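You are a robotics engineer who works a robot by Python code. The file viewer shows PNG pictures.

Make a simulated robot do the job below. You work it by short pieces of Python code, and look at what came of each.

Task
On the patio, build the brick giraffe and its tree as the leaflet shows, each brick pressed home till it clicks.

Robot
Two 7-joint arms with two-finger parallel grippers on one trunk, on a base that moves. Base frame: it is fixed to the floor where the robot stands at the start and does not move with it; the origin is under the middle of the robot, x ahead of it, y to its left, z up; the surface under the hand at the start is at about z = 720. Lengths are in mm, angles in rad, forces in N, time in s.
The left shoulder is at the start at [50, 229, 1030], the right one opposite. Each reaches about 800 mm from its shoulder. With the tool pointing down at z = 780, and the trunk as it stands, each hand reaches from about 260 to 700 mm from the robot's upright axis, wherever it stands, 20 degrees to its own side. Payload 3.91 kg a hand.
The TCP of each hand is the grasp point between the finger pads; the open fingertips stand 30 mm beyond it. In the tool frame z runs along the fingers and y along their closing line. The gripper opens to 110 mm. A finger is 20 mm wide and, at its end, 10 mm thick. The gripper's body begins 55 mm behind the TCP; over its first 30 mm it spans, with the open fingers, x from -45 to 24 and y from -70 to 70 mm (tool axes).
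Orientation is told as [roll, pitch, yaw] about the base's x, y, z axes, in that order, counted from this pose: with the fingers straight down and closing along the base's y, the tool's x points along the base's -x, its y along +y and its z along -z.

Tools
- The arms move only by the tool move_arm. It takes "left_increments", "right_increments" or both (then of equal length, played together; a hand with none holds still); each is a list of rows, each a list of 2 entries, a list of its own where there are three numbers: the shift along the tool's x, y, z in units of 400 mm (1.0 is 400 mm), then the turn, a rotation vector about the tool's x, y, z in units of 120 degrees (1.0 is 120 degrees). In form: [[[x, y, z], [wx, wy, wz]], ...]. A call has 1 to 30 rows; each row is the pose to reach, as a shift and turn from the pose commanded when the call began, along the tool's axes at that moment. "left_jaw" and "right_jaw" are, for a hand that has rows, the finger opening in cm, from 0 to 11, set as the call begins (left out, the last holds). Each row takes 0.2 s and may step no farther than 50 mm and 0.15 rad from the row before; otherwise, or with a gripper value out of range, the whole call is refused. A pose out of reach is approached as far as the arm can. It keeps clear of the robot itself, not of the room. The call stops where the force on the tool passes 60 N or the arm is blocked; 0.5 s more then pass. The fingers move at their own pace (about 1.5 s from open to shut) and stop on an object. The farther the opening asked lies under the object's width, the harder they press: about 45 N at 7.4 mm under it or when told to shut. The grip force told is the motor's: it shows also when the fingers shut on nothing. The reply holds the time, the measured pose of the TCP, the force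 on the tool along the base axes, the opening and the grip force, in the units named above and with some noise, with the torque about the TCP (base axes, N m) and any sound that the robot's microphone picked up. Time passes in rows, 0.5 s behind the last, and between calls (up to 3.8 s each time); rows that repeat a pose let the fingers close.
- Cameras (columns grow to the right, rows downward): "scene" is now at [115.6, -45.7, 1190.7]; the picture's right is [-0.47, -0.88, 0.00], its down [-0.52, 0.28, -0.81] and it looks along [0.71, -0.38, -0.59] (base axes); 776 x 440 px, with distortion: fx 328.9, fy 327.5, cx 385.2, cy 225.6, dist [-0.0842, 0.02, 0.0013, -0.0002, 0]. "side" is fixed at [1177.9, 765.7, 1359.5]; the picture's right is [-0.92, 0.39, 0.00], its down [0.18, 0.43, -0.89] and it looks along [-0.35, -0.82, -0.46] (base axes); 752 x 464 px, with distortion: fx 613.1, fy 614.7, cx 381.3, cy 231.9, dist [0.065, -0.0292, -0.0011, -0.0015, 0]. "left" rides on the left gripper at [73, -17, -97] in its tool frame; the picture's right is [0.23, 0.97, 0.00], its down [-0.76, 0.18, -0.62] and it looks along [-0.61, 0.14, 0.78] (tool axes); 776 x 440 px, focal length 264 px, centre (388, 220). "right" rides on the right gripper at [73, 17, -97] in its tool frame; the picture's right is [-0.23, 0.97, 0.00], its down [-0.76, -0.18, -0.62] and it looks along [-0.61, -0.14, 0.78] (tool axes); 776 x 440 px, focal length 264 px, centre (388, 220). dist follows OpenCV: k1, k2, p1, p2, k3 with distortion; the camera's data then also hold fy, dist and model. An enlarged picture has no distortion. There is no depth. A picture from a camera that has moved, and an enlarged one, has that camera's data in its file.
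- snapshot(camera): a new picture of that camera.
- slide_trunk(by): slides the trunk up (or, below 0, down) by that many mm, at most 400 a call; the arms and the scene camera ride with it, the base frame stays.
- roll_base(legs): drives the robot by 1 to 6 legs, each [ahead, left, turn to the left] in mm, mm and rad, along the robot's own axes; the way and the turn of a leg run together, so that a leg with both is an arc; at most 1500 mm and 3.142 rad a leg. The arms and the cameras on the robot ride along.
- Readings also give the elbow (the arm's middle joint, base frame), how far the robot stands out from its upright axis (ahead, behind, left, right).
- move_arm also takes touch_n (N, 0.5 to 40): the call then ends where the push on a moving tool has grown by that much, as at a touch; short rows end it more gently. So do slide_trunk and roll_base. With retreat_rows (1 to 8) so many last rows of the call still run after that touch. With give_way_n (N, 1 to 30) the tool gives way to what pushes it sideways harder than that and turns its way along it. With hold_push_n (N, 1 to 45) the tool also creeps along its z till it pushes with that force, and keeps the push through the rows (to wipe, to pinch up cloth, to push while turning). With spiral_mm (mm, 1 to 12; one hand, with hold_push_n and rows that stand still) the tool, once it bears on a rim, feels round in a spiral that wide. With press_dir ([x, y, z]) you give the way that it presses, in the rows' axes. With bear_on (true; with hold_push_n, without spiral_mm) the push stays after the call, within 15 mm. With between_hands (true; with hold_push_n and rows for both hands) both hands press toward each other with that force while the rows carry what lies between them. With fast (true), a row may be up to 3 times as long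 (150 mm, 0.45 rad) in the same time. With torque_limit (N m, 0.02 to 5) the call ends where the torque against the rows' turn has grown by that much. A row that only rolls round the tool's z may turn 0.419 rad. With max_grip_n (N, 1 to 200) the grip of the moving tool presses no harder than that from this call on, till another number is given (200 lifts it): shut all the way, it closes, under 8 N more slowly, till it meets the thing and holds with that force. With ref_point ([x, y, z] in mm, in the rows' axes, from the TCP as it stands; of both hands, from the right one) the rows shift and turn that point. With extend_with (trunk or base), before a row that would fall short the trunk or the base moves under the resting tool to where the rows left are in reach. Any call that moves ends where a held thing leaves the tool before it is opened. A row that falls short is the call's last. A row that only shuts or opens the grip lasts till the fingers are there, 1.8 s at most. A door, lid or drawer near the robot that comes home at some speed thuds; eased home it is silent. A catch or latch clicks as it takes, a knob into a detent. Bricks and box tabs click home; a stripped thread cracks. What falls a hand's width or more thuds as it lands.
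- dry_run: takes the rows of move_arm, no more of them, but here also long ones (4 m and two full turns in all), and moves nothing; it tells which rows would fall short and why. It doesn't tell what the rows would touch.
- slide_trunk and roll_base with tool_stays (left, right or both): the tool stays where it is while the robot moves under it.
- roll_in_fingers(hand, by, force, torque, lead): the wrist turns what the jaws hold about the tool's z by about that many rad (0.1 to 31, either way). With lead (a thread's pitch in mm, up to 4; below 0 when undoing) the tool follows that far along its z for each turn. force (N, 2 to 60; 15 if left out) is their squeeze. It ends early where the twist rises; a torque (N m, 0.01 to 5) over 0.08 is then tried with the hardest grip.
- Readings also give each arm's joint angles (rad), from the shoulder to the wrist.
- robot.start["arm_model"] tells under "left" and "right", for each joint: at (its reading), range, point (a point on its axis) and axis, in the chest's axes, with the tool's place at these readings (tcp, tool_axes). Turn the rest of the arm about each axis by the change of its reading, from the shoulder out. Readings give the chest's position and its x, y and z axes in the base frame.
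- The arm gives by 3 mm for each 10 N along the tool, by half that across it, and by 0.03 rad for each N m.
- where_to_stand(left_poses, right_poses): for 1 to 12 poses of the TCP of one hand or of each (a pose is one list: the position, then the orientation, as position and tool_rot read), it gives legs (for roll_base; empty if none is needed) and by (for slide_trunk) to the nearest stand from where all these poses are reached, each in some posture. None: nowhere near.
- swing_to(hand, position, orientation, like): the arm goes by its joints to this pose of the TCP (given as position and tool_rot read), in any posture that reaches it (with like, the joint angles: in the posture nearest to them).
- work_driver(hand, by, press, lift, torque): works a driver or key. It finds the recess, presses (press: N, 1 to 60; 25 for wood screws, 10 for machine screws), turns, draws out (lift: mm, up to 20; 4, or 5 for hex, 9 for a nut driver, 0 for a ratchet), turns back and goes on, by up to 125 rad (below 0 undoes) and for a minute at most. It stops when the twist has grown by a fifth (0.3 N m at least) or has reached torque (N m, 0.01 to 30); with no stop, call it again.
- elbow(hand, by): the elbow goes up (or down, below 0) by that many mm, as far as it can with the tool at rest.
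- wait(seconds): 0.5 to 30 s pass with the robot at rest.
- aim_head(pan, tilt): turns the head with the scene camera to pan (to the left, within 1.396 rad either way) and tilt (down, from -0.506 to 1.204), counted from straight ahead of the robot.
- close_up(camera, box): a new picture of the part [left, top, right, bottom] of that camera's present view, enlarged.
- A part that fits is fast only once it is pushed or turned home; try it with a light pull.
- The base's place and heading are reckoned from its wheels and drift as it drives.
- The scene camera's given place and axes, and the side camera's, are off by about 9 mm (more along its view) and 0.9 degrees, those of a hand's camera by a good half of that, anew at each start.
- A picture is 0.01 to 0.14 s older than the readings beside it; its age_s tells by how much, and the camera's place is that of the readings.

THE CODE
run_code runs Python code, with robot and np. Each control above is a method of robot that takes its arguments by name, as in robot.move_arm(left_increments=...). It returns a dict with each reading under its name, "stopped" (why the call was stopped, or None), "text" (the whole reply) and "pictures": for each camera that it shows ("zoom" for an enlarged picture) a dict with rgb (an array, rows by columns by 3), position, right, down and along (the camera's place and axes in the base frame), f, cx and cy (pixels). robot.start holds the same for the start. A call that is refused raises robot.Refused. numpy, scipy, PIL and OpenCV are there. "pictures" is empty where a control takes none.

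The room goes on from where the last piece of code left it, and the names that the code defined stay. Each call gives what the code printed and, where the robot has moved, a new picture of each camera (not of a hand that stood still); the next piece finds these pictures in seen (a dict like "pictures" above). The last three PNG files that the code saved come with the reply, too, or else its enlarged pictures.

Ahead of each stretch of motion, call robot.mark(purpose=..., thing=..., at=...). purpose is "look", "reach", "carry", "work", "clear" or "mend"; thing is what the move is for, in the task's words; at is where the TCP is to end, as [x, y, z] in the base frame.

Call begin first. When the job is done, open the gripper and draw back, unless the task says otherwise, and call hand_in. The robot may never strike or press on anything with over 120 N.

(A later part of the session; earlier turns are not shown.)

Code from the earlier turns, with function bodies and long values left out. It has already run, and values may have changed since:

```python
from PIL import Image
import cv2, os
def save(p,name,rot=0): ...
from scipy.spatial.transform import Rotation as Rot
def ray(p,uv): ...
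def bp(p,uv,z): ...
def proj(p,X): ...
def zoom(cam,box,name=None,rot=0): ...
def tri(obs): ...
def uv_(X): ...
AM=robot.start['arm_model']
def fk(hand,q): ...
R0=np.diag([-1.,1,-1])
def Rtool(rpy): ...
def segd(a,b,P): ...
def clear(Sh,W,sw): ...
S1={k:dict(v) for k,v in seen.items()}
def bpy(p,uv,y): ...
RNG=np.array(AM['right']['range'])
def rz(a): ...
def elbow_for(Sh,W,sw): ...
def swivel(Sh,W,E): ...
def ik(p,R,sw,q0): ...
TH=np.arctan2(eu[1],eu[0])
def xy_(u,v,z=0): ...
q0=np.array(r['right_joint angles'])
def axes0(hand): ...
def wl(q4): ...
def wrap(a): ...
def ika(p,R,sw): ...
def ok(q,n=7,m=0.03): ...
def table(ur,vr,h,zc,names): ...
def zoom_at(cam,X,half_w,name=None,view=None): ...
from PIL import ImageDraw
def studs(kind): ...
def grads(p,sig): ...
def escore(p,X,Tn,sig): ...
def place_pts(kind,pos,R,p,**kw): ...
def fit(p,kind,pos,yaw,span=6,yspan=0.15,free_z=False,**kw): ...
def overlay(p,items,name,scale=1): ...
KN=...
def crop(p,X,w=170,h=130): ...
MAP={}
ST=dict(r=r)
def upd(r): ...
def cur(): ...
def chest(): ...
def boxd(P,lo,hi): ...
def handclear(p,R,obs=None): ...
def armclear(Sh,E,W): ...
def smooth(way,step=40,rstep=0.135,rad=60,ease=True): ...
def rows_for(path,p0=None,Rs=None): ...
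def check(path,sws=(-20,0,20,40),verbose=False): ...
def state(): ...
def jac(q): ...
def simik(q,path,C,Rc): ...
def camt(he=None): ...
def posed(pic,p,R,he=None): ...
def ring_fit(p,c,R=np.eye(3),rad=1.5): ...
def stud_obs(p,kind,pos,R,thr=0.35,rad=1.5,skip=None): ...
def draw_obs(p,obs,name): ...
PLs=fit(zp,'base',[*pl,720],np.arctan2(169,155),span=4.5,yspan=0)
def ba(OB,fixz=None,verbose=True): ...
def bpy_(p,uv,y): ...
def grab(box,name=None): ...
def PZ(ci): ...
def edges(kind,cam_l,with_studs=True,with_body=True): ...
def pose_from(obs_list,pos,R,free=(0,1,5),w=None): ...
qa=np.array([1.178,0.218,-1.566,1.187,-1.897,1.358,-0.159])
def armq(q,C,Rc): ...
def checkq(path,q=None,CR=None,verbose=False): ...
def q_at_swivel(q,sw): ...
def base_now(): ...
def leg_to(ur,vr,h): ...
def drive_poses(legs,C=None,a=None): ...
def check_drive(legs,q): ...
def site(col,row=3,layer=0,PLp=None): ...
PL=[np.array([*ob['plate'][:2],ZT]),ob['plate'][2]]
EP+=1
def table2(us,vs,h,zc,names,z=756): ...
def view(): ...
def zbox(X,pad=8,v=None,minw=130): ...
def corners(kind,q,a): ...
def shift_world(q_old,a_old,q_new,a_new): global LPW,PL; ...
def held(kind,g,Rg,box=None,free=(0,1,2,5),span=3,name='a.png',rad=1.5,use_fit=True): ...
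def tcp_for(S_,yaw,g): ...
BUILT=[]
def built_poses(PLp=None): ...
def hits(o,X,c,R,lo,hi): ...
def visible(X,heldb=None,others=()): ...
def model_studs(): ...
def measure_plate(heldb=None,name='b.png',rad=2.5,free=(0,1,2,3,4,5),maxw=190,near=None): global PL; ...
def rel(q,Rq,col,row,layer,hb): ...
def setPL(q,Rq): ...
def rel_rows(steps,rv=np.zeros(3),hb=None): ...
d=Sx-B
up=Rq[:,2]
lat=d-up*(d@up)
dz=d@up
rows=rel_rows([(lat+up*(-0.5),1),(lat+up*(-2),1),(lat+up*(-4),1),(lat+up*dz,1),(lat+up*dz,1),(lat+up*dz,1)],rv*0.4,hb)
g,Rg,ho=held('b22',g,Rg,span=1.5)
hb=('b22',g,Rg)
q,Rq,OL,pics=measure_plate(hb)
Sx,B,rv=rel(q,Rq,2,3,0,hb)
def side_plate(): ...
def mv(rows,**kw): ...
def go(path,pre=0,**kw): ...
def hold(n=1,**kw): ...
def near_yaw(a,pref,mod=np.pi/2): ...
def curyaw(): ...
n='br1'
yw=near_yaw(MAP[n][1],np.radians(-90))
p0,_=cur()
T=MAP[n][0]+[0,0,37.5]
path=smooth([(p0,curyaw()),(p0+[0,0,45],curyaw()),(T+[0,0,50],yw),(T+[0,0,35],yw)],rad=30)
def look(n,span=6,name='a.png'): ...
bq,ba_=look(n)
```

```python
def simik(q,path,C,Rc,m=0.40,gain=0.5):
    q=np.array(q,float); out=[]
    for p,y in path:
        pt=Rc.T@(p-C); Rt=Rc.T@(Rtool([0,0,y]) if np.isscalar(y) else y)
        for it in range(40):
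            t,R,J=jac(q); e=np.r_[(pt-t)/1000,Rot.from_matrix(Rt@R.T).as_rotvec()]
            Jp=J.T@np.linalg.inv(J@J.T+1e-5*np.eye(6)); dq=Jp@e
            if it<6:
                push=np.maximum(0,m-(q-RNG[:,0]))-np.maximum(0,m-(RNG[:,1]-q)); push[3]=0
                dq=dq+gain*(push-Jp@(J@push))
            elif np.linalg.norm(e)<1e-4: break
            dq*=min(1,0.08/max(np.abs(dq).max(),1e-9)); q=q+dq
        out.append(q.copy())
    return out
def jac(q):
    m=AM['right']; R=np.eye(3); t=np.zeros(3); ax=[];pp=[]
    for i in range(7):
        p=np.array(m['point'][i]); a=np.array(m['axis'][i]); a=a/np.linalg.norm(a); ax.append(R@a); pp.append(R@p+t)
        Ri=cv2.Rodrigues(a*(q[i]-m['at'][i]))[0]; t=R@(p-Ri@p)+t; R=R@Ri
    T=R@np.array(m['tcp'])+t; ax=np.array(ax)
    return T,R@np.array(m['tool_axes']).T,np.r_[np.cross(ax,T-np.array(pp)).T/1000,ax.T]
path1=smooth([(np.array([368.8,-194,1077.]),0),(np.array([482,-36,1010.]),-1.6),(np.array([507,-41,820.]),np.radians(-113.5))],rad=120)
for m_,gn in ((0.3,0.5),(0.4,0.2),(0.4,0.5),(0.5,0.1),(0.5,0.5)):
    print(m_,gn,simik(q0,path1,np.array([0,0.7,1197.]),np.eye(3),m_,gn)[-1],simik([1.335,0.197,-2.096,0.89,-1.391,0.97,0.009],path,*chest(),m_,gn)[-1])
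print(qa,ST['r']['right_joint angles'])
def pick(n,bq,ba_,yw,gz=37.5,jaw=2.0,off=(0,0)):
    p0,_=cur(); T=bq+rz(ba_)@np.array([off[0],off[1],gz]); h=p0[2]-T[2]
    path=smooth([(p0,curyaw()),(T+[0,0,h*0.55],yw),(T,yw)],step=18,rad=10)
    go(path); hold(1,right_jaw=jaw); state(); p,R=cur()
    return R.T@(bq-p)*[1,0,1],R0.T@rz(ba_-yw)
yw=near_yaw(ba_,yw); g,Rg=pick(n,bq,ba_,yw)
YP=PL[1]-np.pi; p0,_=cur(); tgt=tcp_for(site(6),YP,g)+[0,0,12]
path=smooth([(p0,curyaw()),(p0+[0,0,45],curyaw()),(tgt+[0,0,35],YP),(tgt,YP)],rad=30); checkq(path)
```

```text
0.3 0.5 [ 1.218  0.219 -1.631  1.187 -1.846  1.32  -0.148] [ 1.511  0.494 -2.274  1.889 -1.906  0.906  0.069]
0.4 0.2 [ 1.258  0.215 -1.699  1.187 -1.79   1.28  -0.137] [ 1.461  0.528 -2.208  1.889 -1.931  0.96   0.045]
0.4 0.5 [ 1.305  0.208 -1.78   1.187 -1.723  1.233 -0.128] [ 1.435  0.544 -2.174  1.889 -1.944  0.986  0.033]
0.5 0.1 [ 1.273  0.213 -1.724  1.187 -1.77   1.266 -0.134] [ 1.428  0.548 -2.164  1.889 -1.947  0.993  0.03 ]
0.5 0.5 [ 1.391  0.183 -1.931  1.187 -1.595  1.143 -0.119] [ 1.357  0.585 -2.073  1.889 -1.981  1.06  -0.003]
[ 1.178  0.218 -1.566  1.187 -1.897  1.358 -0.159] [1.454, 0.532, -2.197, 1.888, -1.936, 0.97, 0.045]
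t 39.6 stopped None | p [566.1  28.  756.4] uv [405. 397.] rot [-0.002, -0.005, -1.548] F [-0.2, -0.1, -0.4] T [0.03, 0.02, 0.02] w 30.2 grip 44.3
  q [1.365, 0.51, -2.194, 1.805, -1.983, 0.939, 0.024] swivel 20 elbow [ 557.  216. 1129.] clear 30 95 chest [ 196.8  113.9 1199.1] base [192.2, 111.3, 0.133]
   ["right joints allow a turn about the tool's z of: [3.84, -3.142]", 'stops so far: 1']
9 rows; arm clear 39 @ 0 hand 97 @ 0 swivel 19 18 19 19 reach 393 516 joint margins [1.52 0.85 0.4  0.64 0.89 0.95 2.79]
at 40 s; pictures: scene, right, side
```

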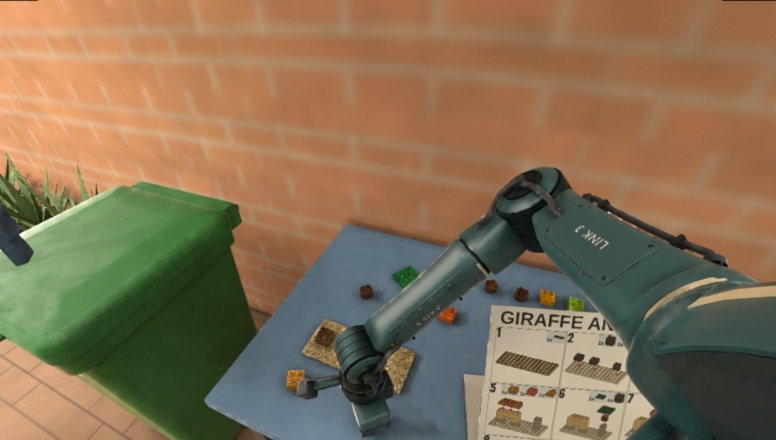

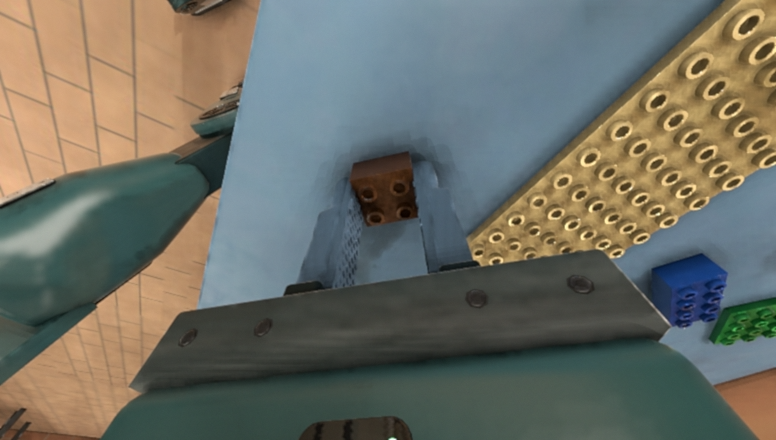

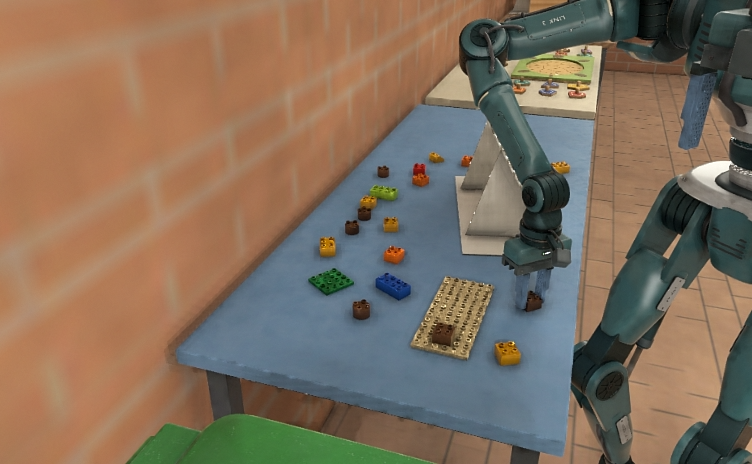

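```python
simik.__defaults__=(0.40,0.2)
def carry(col,row,layer,hb,via=(),yaw=None,up=45,app=35,hover=9,thing='',dry=False,rad=35):
    yaw=PL[1]-np.pi if yaw is None else yaw
    p0,_=cur(); seat=tcp_for(site(col,row,layer),yaw,hb[1]); tgt=seat+[0,0,hover]
    way=[(p0,curyaw())]+([(p0+[0,0,up],curyaw())] if up else [])+list(via)+[(tgt+[0,0,app],yaw),(tgt+[0,0,6],yaw)]
    path=smooth(way,rad=rad)+[(tgt,yaw)]; checkq(path+[(seat,yaw)])
    if dry: return path
    robot.mark(purpose="carry",thing=thing,at=seat.tolist()); go(path); state()
def align(col,row,layer,hb,span=2.0,name='b.png',**kw):
    g,Rg,ho=held(hb[0],hb[1],hb[2],span=span,**kw); hb=(hb[0],g,Rg)
    q,Rq,OL,pics=measure_plate(hb,name=name); Sx,B,rv=rel(q,Rq,col,row,layer,hb); setPL(q,Rq)
    return hb,Sx-B,rv,Rq
def draw_obs(p,obs,name=None):
    im=Image.fromarray(p['rgb']); d=ImageDraw.Draw(im)
    for s,uv,sc in obs: d.ellipse([uv[0]-2,uv[1]-2,uv[0]+2,uv[1]+2],fill=(0,255,0))
    if name and not name.startswith('/tmp'): im.save(name)
    elif name: im.save(name.replace('.png','.bmp'))
src_mp=None
_open=Image.open
class _Im:
    pass
def measure_plate(heldb=None,name='b.png',rad=2.5,free=(0,1,2,3,4,5),maxw=190,near=None):
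    SP,own=model_studs(); q,Rq=PL[0].copy(),rz(PL[1]); X=SP@Rq.T+q
    vis=visible(X,heldb,built_poses())
    v=posed(dict(f=263.5,cx=388.,cy=220.),*cur()); uv=proj(v,X)
    if near is not None: vis&=np.linalg.norm((X-cur()[0])[:,:2],axis=1)<near
    if vis.sum()>45:
        dd=np.linalg.norm(uv-[388,170],axis=1); vis&=(dd<=np.sort(dd[vis])[44])|(own>=0)
    lo=uv[vis].min(0)-16; hi=uv[vis].max(0)+16; w=maxw; h=w*440/776
    nxs=max(1,int(np.ceil((hi[0]-lo[0]-25)/(w-25)))); nys=max(1,int(np.ceil((hi[1]-lo[1]-25)/(h-25))))
    pics=[]
    for cy in (np.linspace(lo[1]+h/2,hi[1]-h/2,nys) if nys>1 else [(lo[1]+hi[1])/2]):
        for cx in (np.linspace(lo[0]+w/2,hi[0]-w/2,nxs) if nxs>1 else [(lo[0]+hi[0])/2]):
            cx=np.clip(cx,w/2,776-w/2); cy_=np.clip(cy,h/2,440-h/2)
            if (vis&(np.abs(uv[:,0]-cx)<w/2-6)&(np.abs(uv[:,1]-cy_)<h/2-6)).any(): pics.append(grab([cx-w/2,cy_-h/2,cx+w/2,cy_+h/2]))
    pzs=[PZ(c) for c in pics]
    for it,rr in enumerate((rad,0.8)):
        OL=[];OW=[]
        for pz in pzs:
            o=[];ow=[]
            for i in np.where(vis)[0]:
                t=ring_fit(pz,q+Rq@SP[i],Rq,rr)
                if t and t[1]>0.6: o.append((SP[i],t[0],t[1])); ow.append(own[i])
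            OL.append((pz,o)); OW.append(ow)
        q,Rq,e=pose_from(OL,q,Rq,free if it else (0,1,2,5))
    eul=Rot.from_matrix(Rq).as_euler('xyz'); res={}
    for (pz,o),ow in zip(OL,OW):
        for (s,uv_o,_),w_ in zip(o,ow):
            Xs=q+Rq@s; res.setdefault(int(w_),[]).append((bp(pz,uv_o,Xs[2])-Xs)@Rq)
    print('plate moved',(q-PL[0]).round(2),'yaw',round(np.degrees(wrap(eul[2]-PL[1])),2),'tilt',np.degrees(eul[:2]).round(2),'n',sum(len(o) for _,o in OL),'rms',round(e,2),{k:(len(v_),np.mean(v_,0)[:2].round(2).tolist()) for k,v_ in res.items() if k>=0})
    ims=[]
    for pz,o in OL:
        im=Image.fromarray(pz['rgb']); d=ImageDraw.Draw(im)
        for s,u_,sc in o: d.ellipse([u_[0]-3,u_[1]-3,u_[0]+3,u_[1]+3],fill=(0,255,0))
        ims.append(np.array(im)[::2,::2])
    if name:
        if len(ims)%2 and len(ims)>1: ims.append(ims[0]*0)
        save(ims[0] if len(ims)==1 else np.concatenate([np.concatenate(ims[i:i+2],1) for i in range(0,len(ims),2)],0),name)
    for pz in pzs:
        for k in [k for k in pz if k.startswith('_g')]: del pz[k]
    return q,Rq,OL,pics
hb=('b22',g,Rg)
carry(6,3,0,hb,thing="brown 2x2 brick onto the baseplate (front hoof)")
hb,d,rv,Rq=align(6,3,0,hb); print('cmd tilt',Rot.from_matrix(ST['cR']@R0).as_euler('xyz'))
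```

```text
11 rows; arm clear 40 @ 0 hand 97 @ 0 swivel 20 19 20 19 reach 393 522 joint margins [1.51 0.83 0.39 0.64 0.89 0.96 2.79]
t 42.0 stopped None | p [719.8  14.5 769.9] uv [529. 489.] rot [0.002, -0.002, -2.329] F [0.7, -0.4, 0.6] T [0.02, 0.02, 0.03] w 30.2 grip 45.0
  q [1.333, 0.435, -2.002, 1.236, -1.618, 1.004, 0.178] swivel 19 elbow [ 545.  237. 1122.] clear 58 185 chest [ 196.8  113.9 1199.5] base [192.2, 111.3, 0.133]
   ["right joints allow a turn about the tool's z of: [2.793, -3.142]", 'stops so far: 1']
held [-1.188  0.248 37.069] rpy [ 0.    0.   90.17] n 4 rms 0.51
plate moved [-1.29 -1.79 -0.42] yaw -0.05 tilt [ 0.17 -0.16] n 76 rms 0.74 {0: (12, [-0.14, -0.0])}
to site (plate axes) [-1.38  2.07 -8.37] turn left (deg, plate axes) [ 0.29 -0.28 -0.18]
cmd tilt [ 0.     0.    -2.328]
at 42 s; pictures: scene, right, side, a.png, b.png
```

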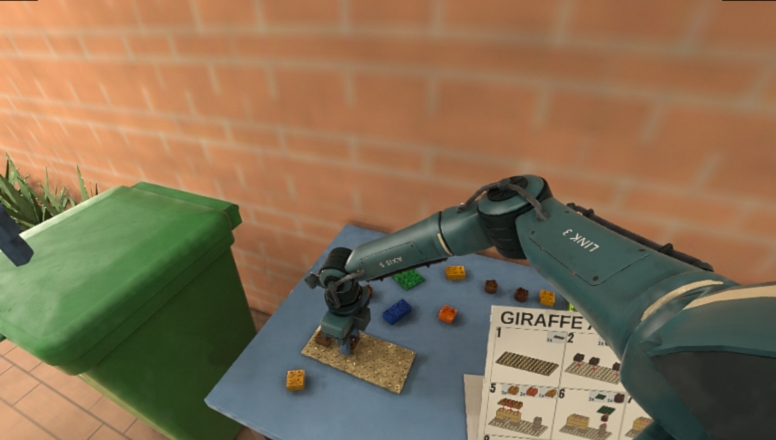

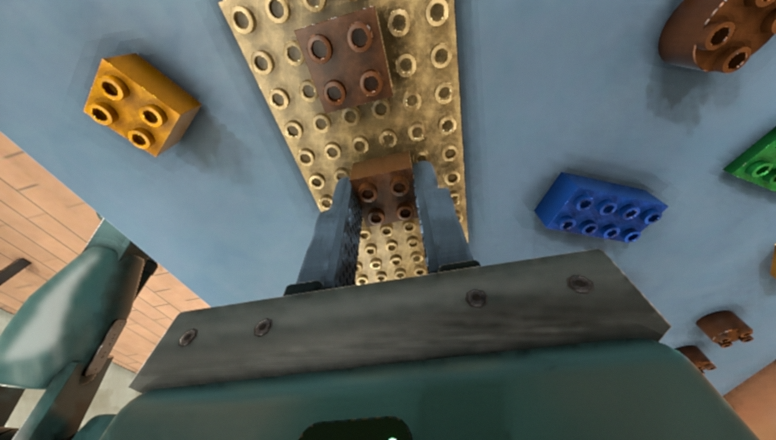

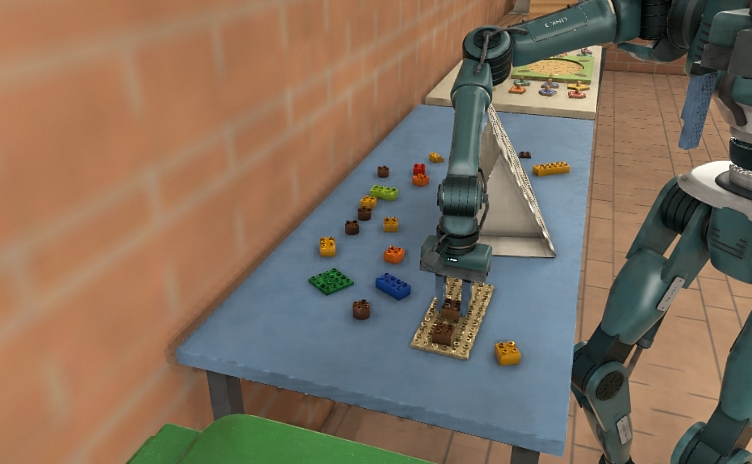

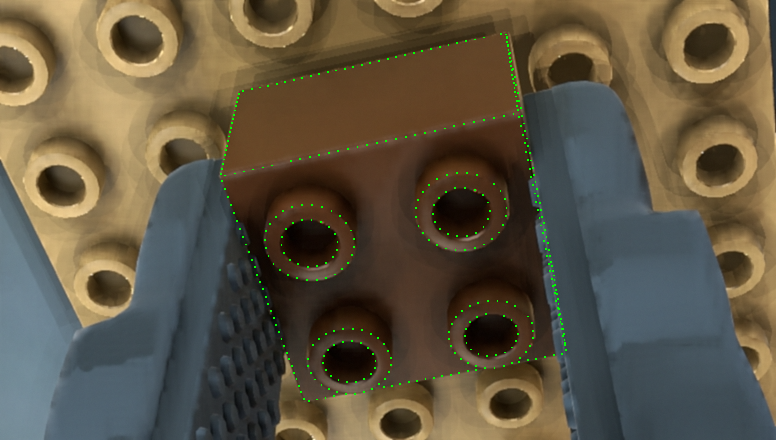

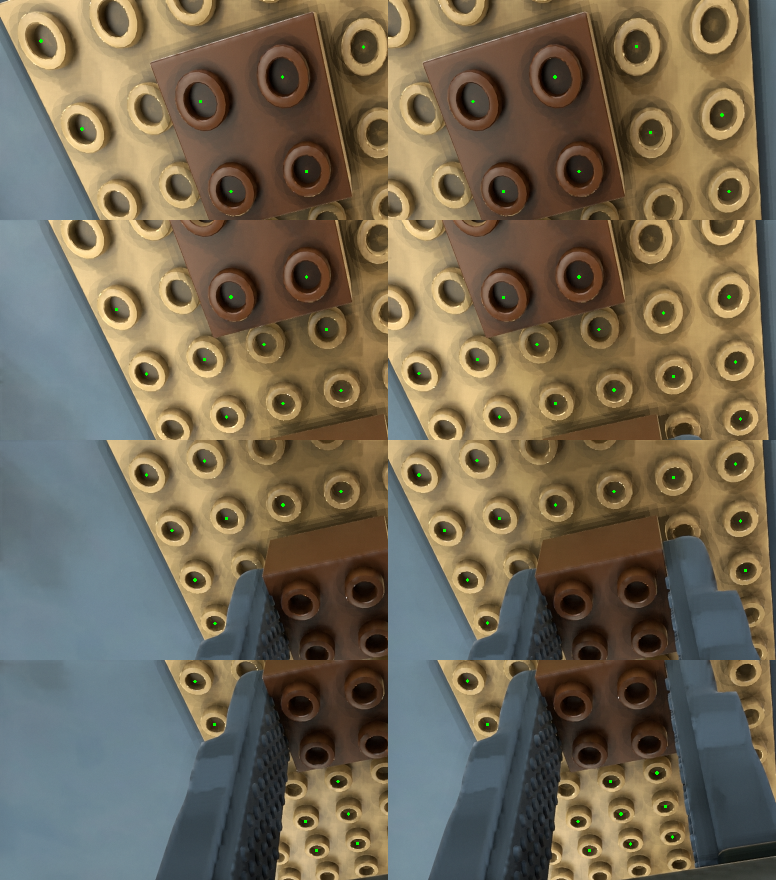

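```python
def nudge(d,rv,Rq,hb,h=5.6,bias=(0,0)):
    up=Rq[:,2]; lat=d-up*(d@up)+Rq@np.array([bias[0],bias[1],0]); dz=d@up+h; ry=up*(rv@up)
    mv(rel_rows([(lat+up*dz*0.3,1),(lat+up*dz,1)],ry,hb)); state()
nudge(d,rv,Rq,hb)
hb,d,rv,Rq=align(6,3,0,hb,span=0.8,name=None)
```

```text
t 42.6 stopped None | p [715.9  15.2 767.9] uv [525. 487.] rot [0.002, -0.002, -2.329] F [0.2, 0.2, -0.9] T [-0.01, 0.01, -0.02] w 30.2 grip 45.2
  q [1.33, 0.436, -2.005, 1.246, -1.627, 0.998, 0.19] swivel 19 elbow [ 548.  236. 1123.] clear 57 183 chest [ 196.9  113.9 1199.5] base [192.2, 111.3, 0.133]
   ["right joints allow a turn about the tool's z of: [2.793, -3.142]", 'stops so far: 1']
held [-0.72   0.331 36.427] rpy [ 0.    0.   89.99] n 4 rms 0.49
plate moved [-0.16  0.17  0.38] yaw -0.05 tilt [ 0.16 -0.22] n 78 rms 0.75 {0: (12, [-0.11, -0.02])}
to site (plate axes) [ 0.34 -0.94 -6.2 ] turn left (deg, plate axes) [ 0.27 -0.34 -0.04]
at 43 s; pictures: scene, right, side, a.png
```

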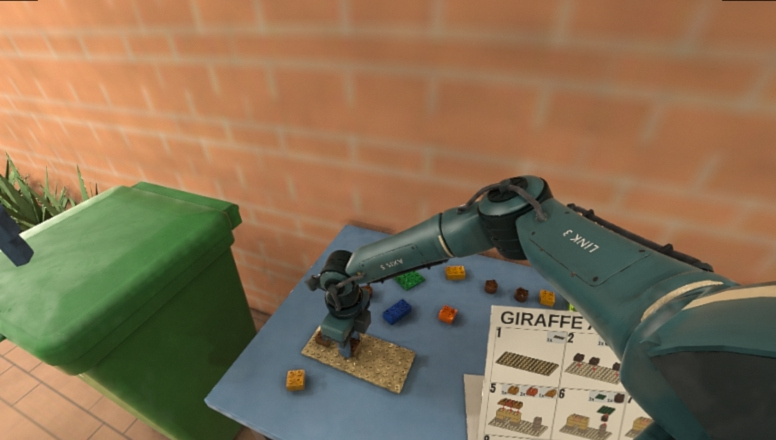

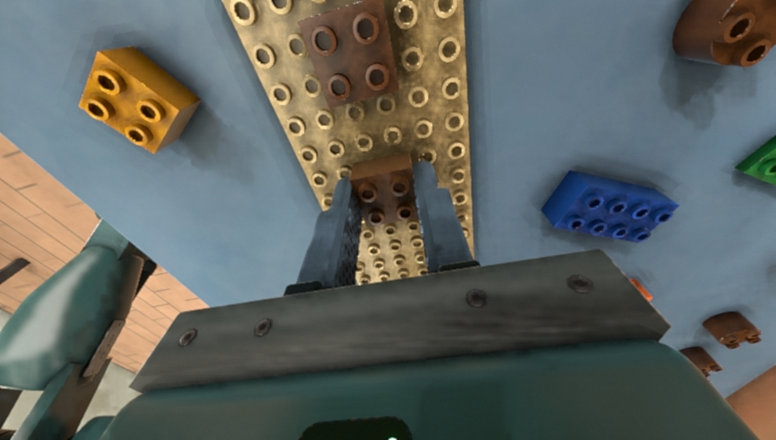

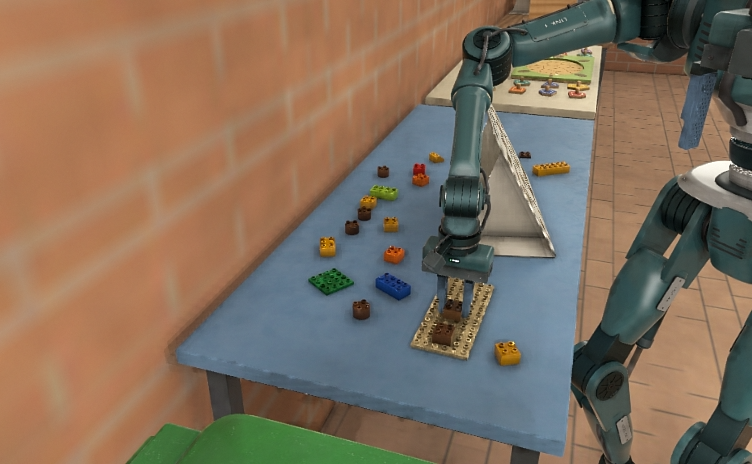

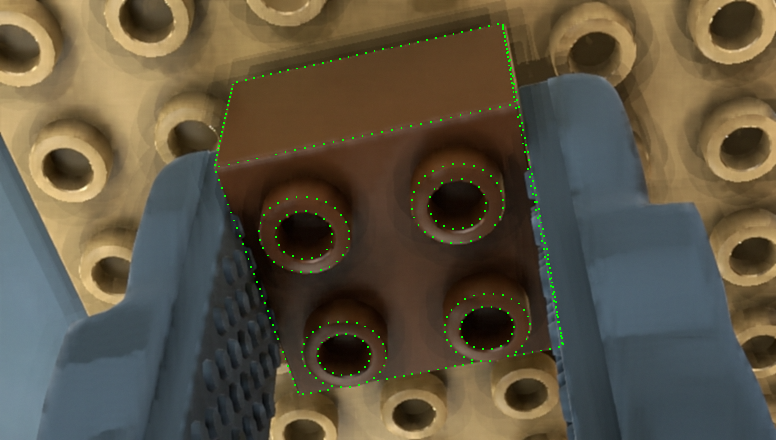

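```python
robot.mark(purpose="work",thing="press the front hoof home",at=(cur()[0]+d).tolist())
hold(6,hold_push_n=25); state()
hb,d,rv,Rq=align(6,3,0,hb,span=0.8,name=None); side_plate()
```

```text
t 44.0 stopped None | p [717.6  14.9 766.6] uv [527. 488.] rot [0.005, -0.005, -2.33] F [-5.7, -2.8, 23.3] T [-0.2, 0.2, -0.04] w 30.2 grip 45.2
  q [1.321, 0.426, -2.004, 1.225, -1.625, 1.0, 0.182] swivel 19 elbow [ 543.  239. 1120.] clear 55 184 chest [ 193.8  114.5 1200.1] base [192.3, 111.3, 0.133]
   ["right joints allow a turn about the tool's z of: [2.793, -3.142]", 'stops so far: 1']
held [-0.921  0.256 36.665] rpy [ 0.    0.   90.24] n 4 rms 0.65
plate moved [ 1.42 -0.4   0.59] yaw 0.03 tilt [ 0.19 -0.18] n 71 rms 0.72 {0: (12, [-0.13, -0.0])}
to site (plate axes) [ 0.4  -0.76 -4.47] turn left (deg, plate axes) [ 0.48 -0.46 -0.21]
plate in side camera: moved [2.16 0.61] -0.25 score 0.48
at 44 s; pictures: scene, side, a.png
```

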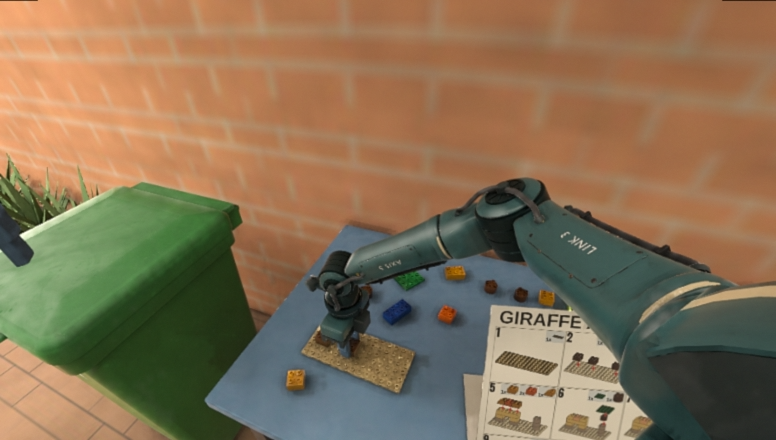

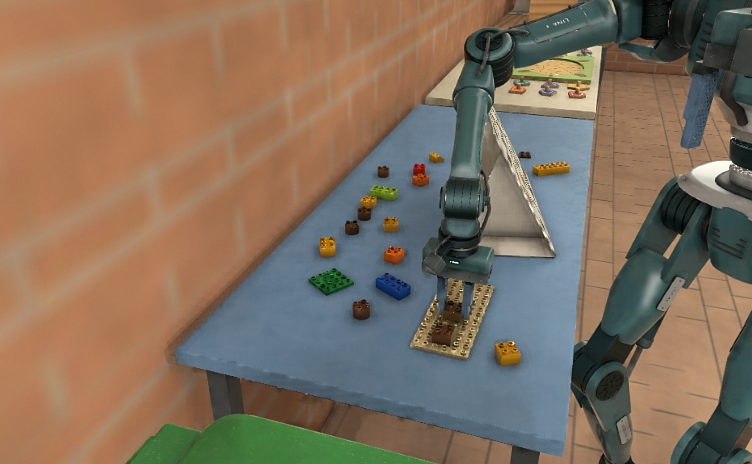

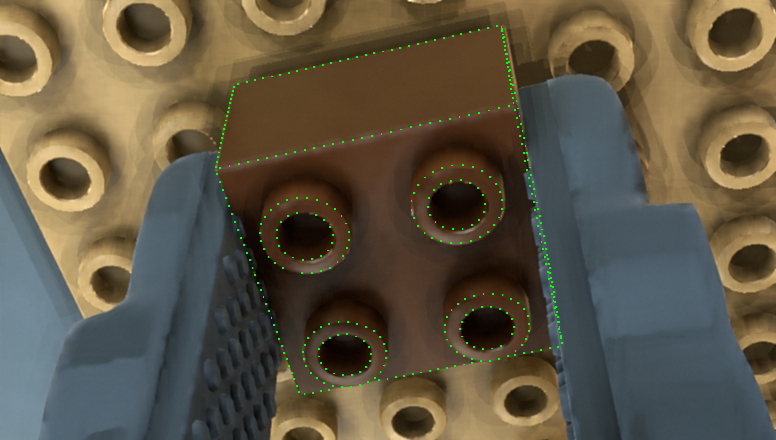

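```python
def slide(d,Rq,hb,k=1.1,pre=3,n=4,post=2,F=3):
    up=Rq[:,2]; lat=(d-up*(d@up))*k
    mv(rel_rows([(lat*0,0)]*pre+[(lat*(i+1)/n,0) for i in range(n)]+[(lat,0)]*post),hold_push_n=F); state()
slide(d,Rq,hb)
hb,d,rv,Rq=align(6,3,0,hb,span=0.8,name=None); side_plate()
```

```text
t 46.1 stopped None | p [717.9  15.  766.5] uv [527. 488.] rot [0.001, -0.003, -2.329] F [-0.3, 0.6, 3.0] T [0.04, 0.07, 0.03] w 30.2 grip 45.1
  q [1.323, 0.435, -2.002, 1.237, -1.627, 0.998, 0.185] swivel 18 elbow [ 547.  237. 1119.] clear 55 184 chest [ 196.   114.6 1198.6] base [192.2, 111.3, 0.133]
   ["right joints allow a turn about the tool's z of: [2.793, -3.142]", 'stops so far: 1']
held [-1.133  0.223 37.015] rpy [ 0.    0.   90.15] n 4 rms 0.56
plate moved [0.2  0.46 0.47] yaw -0.01 tilt [ 0.2  -0.14] n 68 rms 0.75 {0: (12, [-0.12, -0.0])}
to site (plate axes) [ 0.74 -0.63 -4.14] turn left (deg, plate axes) [ 0.26 -0.31 -0.18]
plate in side camera: moved [2.14 0.4 ] -0.28 score 0.49
at 46 s; pictures: scene, side, a.png
```

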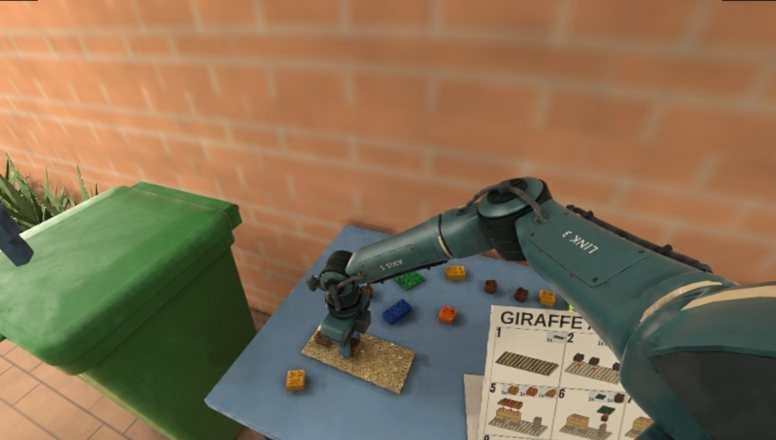

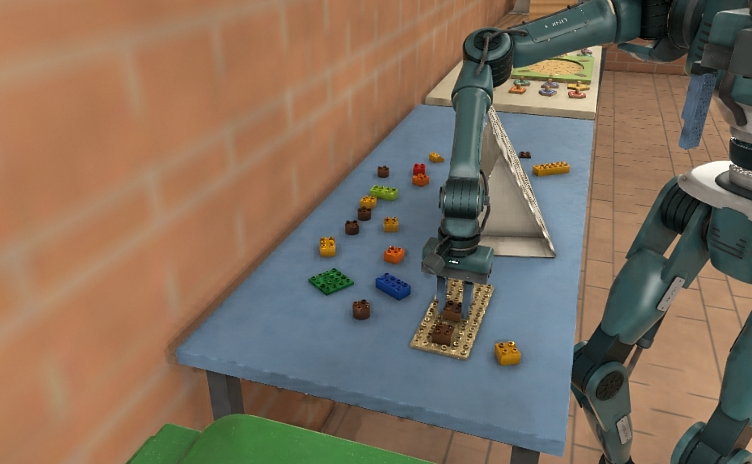

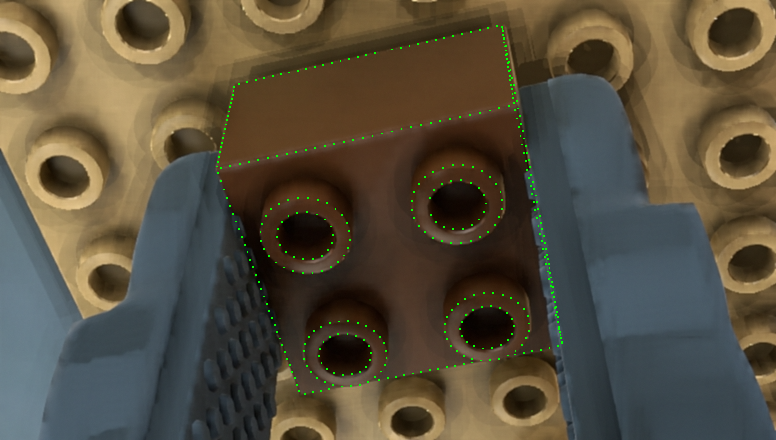

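```python
slide(d,Rq,hb,k=2.0,pre=0,n=6,post=2)
hb,d,rv,Rq=align(6,3,0,hb,span=0.8,name=None); side_plate()
```

```text
t 47.8 stopped None | p [719.6  15.2 764.2] uv [528. 489.] rot [-0.001, -0.005, -2.329] F [-0.6, 0.1, 2.7] T [-0.01, 0.03, 0.01] w 30.2 grip 45.2
  q [1.319, 0.429, -2.0, 1.223, -1.623, 0.998, 0.175] swivel 18 elbow [ 544.  236. 1118.] clear 54 186 chest [ 195.9  114.6 1198.6] base [192.2, 111.3, 0.133]
   ["right joints allow a turn about the tool's z of: [2.793, -3.142]", 'stops so far: 1']
held [-1.017  0.254 36.833] rpy [ 0.    0.   90.21] n 4 rms 0.55
plate moved [ 0.69  0.2  -0.98] yaw -0.07 tilt [ 0.31 -0.1 ] n 63 rms 0.8 {0: (12, [-0.13, 0.01])}
to site (plate axes) [ 0.01  0.02 -3.49] turn left (deg, plate axes) [ 0.25 -0.38 -0.31]
plate in side camera: moved [2.84 0.05] -0.29 score 0.48
at 48 s; pictures: scene, side, a.png
```

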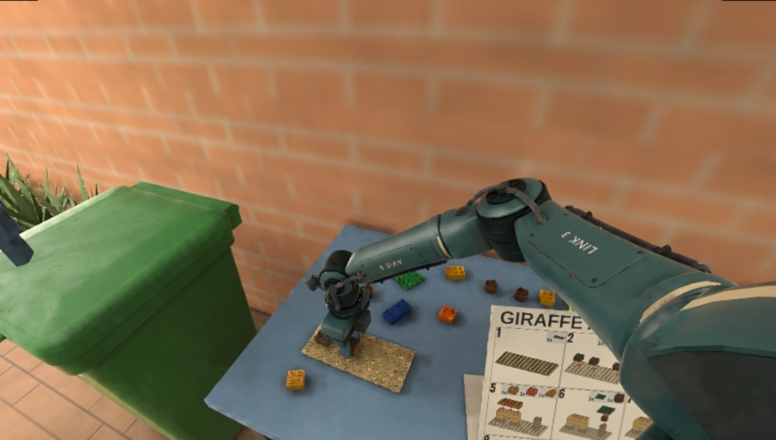

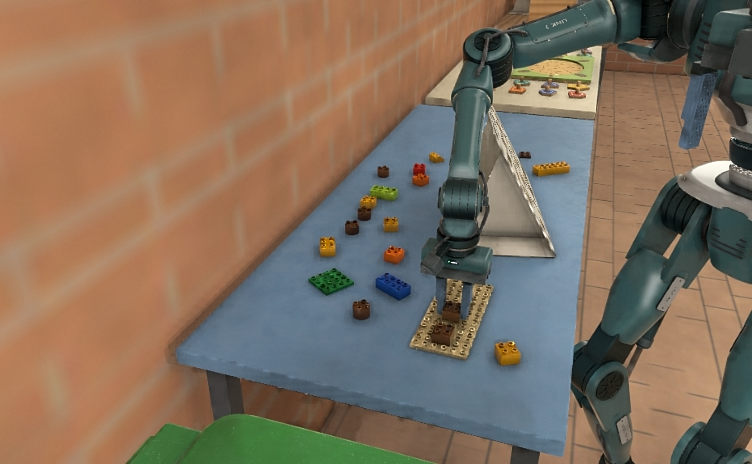

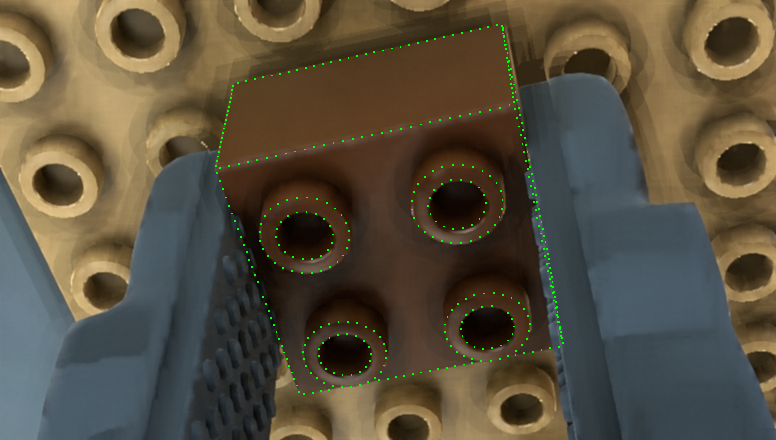

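```python
hold(6,hold_push_n=25); state()
hb,d,rv,Rq=align(6,3,0,hb,span=0.8,name=None); side_plate()
```

```text
t 49.2 stopped None | p [719.6  15.6 761.4] uv [528. 489.] rot [0.001, -0.005, -2.33] F [-5.8, -5.3, 25.2] T [-0.09, 0.2, 0.04] w 30.2 grip 44.9
  q [1.307, 0.419, -1.995, 1.199, -1.62, 0.998, 0.161] swivel 18 elbow [ 543.  239. 1116.] clear 52 187 chest [ 192.9  114.2 1199.6] base [192.2, 111.3, 0.133]
   ["right joints allow a turn about the tool's z of: [2.793, -3.142]", 'heard: click', 'stops so far: 1']
held [-0.719  0.303 36.429] rpy [ 0.    0.   90.04] n 4 rms 0.57
plate moved [ 0.    0.3  -0.54] yaw 0.0 tilt [ 0.22 -0.12] n 62 rms 0.8 {0: (12, [-0.12, -0.02])}
to site (plate axes) [-0.36  0.1  -0.65] turn left (deg, plate axes) [ 0.28 -0.41 -0.08]
plate in side camera: moved [3.25 0.22] -0.27 score 0.47
at 49 s; pictures: scene, right, side, a.png
```

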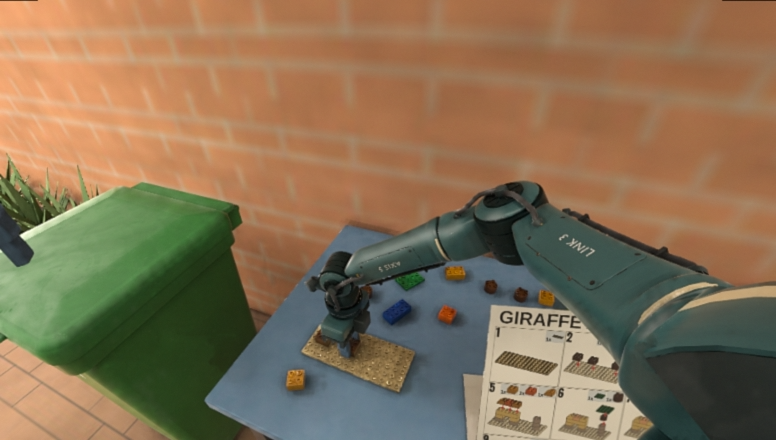

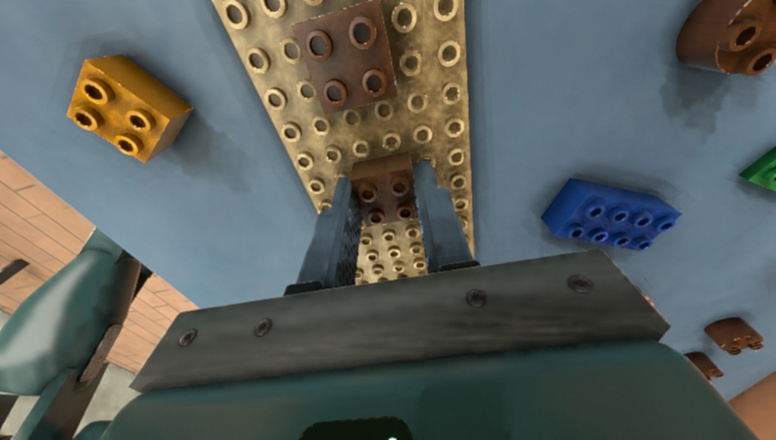

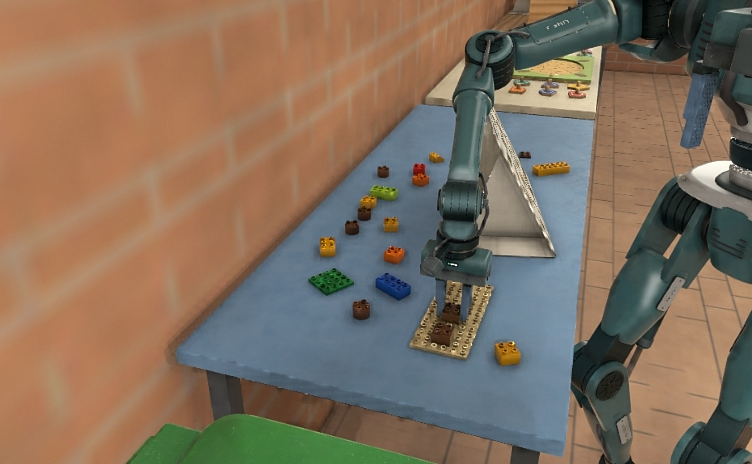

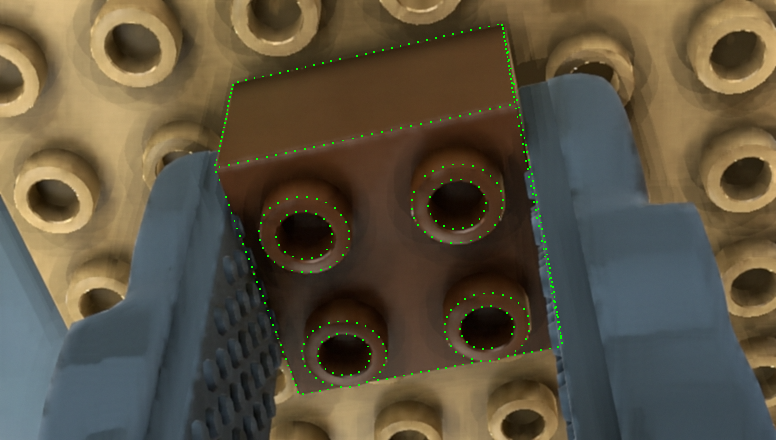

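```python
BUILT.append(('b22',6,3,0,0.)); del MAP['br1']
qn=np.array(ST['r']['right_joint angles']); p0,_=cur(); YP=PL[1]-np.pi
Q=checkq(smooth([(p0,curyaw()),(p0+[0,0,70],curyaw())]))
print(uv_(chest()[0]),np.degrees(base_now()[1]-TH))
for vc,h in ((275,60),(300,60)):
    legs=[leg_to(63,vc,h)]; CR=check_drive(legs,Q[-1]); _,_,_,t,R=armq(Q[-1],*CR); qq=Q[-1]; prev=(t,curyaw()+legs[0][2])
    for n,col,lay in (('rd1',12,0),('y1',2,1),('y3',6,1),('rd2',12,1),('rd3',12,2),('or1',4,3)):
        T=MAP[n][0]+[0,0,37.5]; yw=near_yaw(MAP[n][1],YP); Sx=site(col,3,lay)+[0,0,37.5]
        print(n,end=': '); qq=checkq(smooth([prev,(prev[0]+[0,0,50],prev[1]),(T+[0,0,60],yw),(T,yw)],rad=20),qq,CR)[-1]
        print(' ->',end=' '); qq=checkq(smooth([(T,yw),(T+[0,0,60],yw),(Sx+[0,0,45],YP),(Sx,YP)],rad=20),qq,CR)[-1]; prev=(Sx,YP)
```

```text
4 rows; arm clear 59 @ 0 hand 183 @ 1 swivel 18 17 18 17 reach 497 520 joint margins [1.52 0.84 0.57 1.14 1.25 0.91 2.79]
[  68.423  213.472 1199.6  ] 48.90950228757018
drive: arm 93 hand 190 thigh gap 63 end [  63.   275.  1199.6] 60.00000000000001 tcp [460.077 633.457 830.031] shoulder [ 286.32   203.802 1199.6  ]
rd1: 12 rows; arm clear 75 @ 11 hand 253 @ 11 swivel 17 16 26 26 reach 481 569 joint margins [1.43 0.92 0.59 0.85 1.28 0.83 2.51]
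 -> 10 rows; arm clear 31 @ 9 hand 87 @ 7 swivel 25 23 28 28 reach 371 561 joint margins [1.51 1.18 0.4  0.54 0.87 0.97 2.51]
y1: 9 rows; arm clear 37 @ 0 hand 87 @ 0 swivel 26 18 26 19 reach 364 458 joint margins [1.51 0.97 0.4  0.52 0.89 0.96 2.59]
 -> 8 rows; arm clear 102 @ 7 hand 246 @ 5 swivel 18 17 21 21 reach 430 482 joint margins [1.51 0.99 0.51 0.8  1.04 0.95 2.7 ]
y3: 15 rows; arm clear 77 @ 14 hand 70 @ 7 swivel 20 19 48 48 reach 426 517 joint margins [1.48 0.92 0.35 0.78 1.15 0.94 1.76]
 -> 13 rows; arm clear 71 @ 6 hand 59 @ 5 swivel 43 18 43 20 reach 405 507 joint margins [1.54 0.92 0.4  0.69 1.04 0.95 1.8 ]
rd2: 14 rows; arm clear 77 @ 13 hand 92 @ 5 swivel 19 17 47 47 reach 414 586 joint margins [1.53 1.15 0.55 0.68 1.06 0.93 1.31]
 -> 13 rows; arm clear 34 @ 12 hand 49 @ 7 swivel 44 20 44 24 reach 360 578 joint margins [1.54 1.07 0.49 0.5  0.88 0.99 1.36]
rd3: 14 rows; arm clear 42 @ 0 hand 39 @ 4 swivel 22 19 59 59 reach 355 586 joint margins [1.54 0.95 0.4  0.48 0.9  0.96 1.91]
 -> 14 rows; arm clear 43 @ 13 hand 38 @ 7 swivel 55 19 55 23 reach 350 578 joint margins [1.49 0.94 0.39 0.46 0.9  0.94 1.97]
or1: 9 rows; arm clear 51 @ 0 hand 67 @ 4 swivel 21 18 37 37 reach 350 488 joint margins [1.48 1.11 0.43 0.46 0.93 0.92 2.63]
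 -> 11 rows; arm clear 84 @ 0 hand 85 @ 0 swivel 34 17 34 19 reach 418 479 joint margins [1.43 1.14 0.44 0.75 1.15 0.9  2.66]
drive: arm 94 hand 192 thigh gap 63 end [  63.   300.  1199.6] 60.00000000000001 tcp [460.077 658.457 830.031] shoulder [ 286.32   228.802 1199.6  ]
rd1: 12 rows; arm clear 86 @ 11 hand 253 @ 11 swivel 17 16 27 27 reach 479 555 joint margins [1.43 0.92 0.58 0.96 1.28 0.83 2.49]
 -> 10 rows; arm clear 32 @ 9 hand 87 @ 7 swivel 26 23 29 29 reach 359 547 joint margins [1.51 1.26 0.39 0.49 0.82 0.99 2.49]
y1: 9 rows; arm clear 38 @ 0 hand 87 @ 0 swivel 27 17 27 18 reach 351 439 joint margins [1.53 1.04 0.4  0.46 0.84 0.95 2.6 ]
 -> 8 rows; arm clear 108 @ 7 hand 246 @ 5 swivel 18 17 21 21 reach 410 465 joint margins [1.52 1.06 0.5  0.71 0.98 0.95 2.67]
y3: 15 rows; arm clear 77 @ 14 hand 70 @ 7 swivel 20 19 50 50 reach 414 518 joint margins [1.49 0.87 0.33 0.73 1.12 0.95 1.68]
 -> 13 rows; arm clear 70 @ 6 hand 59 @ 5 swivel 44 17 44 19 reach 393 509 joint margins [1.58 0.88 0.39 0.64 0.99 0.94 1.73]
rd2: 14 rows; arm clear 80 @ 13 hand 92 @ 5 swivel 18 17 50 50 reach 397 585 joint margins [1.57 1.09 0.56 0.66 1.01 0.93 1.25]
 -> 13 rows; arm clear 34 @ 12 hand 49 @ 7 swivel 46 21 46 25 reach 348 577 joint margins [1.58 1.   0.5  0.45 0.83 0.99 1.31]
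rd3: 14 rows; arm clear 42 @ 0 hand 39 @ 4 swivel 23 20 63 63 reach 344 589 joint margins [1.58 0.89 0.38 0.43 0.86 0.97 1.82]
 -> 14 rows; arm clear 42 @ 13 hand 38 @ 7 swivel 58 19 58 23 reach 337 581 joint margins [1.55 0.88 0.39 0.41 0.86 0.94 1.88]
or1: 9 rows; arm clear 50 @ 0 hand 67 @ 4 swivel 21 18 38 38 reach 338 483 joint margins [1.54 1.04 0.46 0.41 0.89 0.92 2.65]
 -> 11 rows; arm clear 83 @ 0 hand 85 @ 0 swivel 35 16 35 18 reach 403 473 joint margins [1.47 1.07 0.47 0.68 1.09 0.87 2.65]
at 49 s; pictures: none, as the robot has not moved
```

```python
def unload(mm=7.0): mv(rel_rows([(np.array([0,0,mm*0.6]),0),(np.array([0,0,mm]),0)]))
robot.mark(purpose="clear",thing="front hoof",at=(p0+[0,0,70]).tolist())
unload(); state(); p0,_=cur()
go(smooth([(p0,curyaw()),(p0+[0,0,70],curyaw())]),pre=2,right_jaw=5.5)
def drive(ur,vr,h):
    global EP
    legs=[leg_to(ur,vr,h)]; check_drive(legs,np.array(ST['r']['right_joint angles'])); a0=base_now()[1]
    upd(robot.roll_base(legs=legs)); EP+=1; ST['cR']=rz(base_now()[1]-a0)@ST['cR']
    if 'commanded pose is now' in ST['r']['text']: ST['cR']=cur()[1]
    state(); print('base',uv_(chest()[0]).round(0),round(np.degrees(base_now()[1]-TH),1))
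n='rd1'; T=MAP[n][0]+[0,0,37.5]
robot.mark(purpose="reach",thing="round brown brick (tree trunk, step 2)",at=T.tolist())
drive(63,275,60)
```

```text
t 49.8 stopped None | p [719.7  15.6 761.4] uv [528. 490.] rot [0.001, -0.005, -2.329] F [-1.7, -2.2, 11.9] T [-0.05, 0.1, -0.02] w 30.2 grip 44.8
  q [1.311, 0.424, -1.997, 1.21, -1.623, 0.997, 0.168] swivel 18 elbow [ 541.  238. 1115.] clear 51 187 chest [ 194.2  113.8 1199. ] base [192.3, 111.3, 0.133]
   ["right joints allow a turn about the tool's z of: [2.793, -3.142]", 'stops so far: 1']
drive: arm 93 hand 189 thigh gap 61 end [  63.   275.  1199.4] 60.00000000000001 tcp [459.435 631.043 829.127] shoulder [ 286.32   203.802 1199.4  ]
t 54.1 stopped None | p [761.9 169.8 827. ] uv [457. 633.] rot [0.0, -0.004, -2.133] F [0.1, 0.0, 0.6] T [-0.04, -0.02, 0.03] w 55.2 grip 0.0
  q [1.44, 0.504, -1.967, 1.379, -1.604, 1.101, 0.22] swivel 17 elbow [ 538.  380. 1155.] clear 141 332 chest [ 228.7  166.8 1199.6] base [229.2, 164.5, 0.317]
   ['stops so far: 1']
base [  60.  277. 1200.] 60.1
at 54 s; pictures: scene, right, left, side
```

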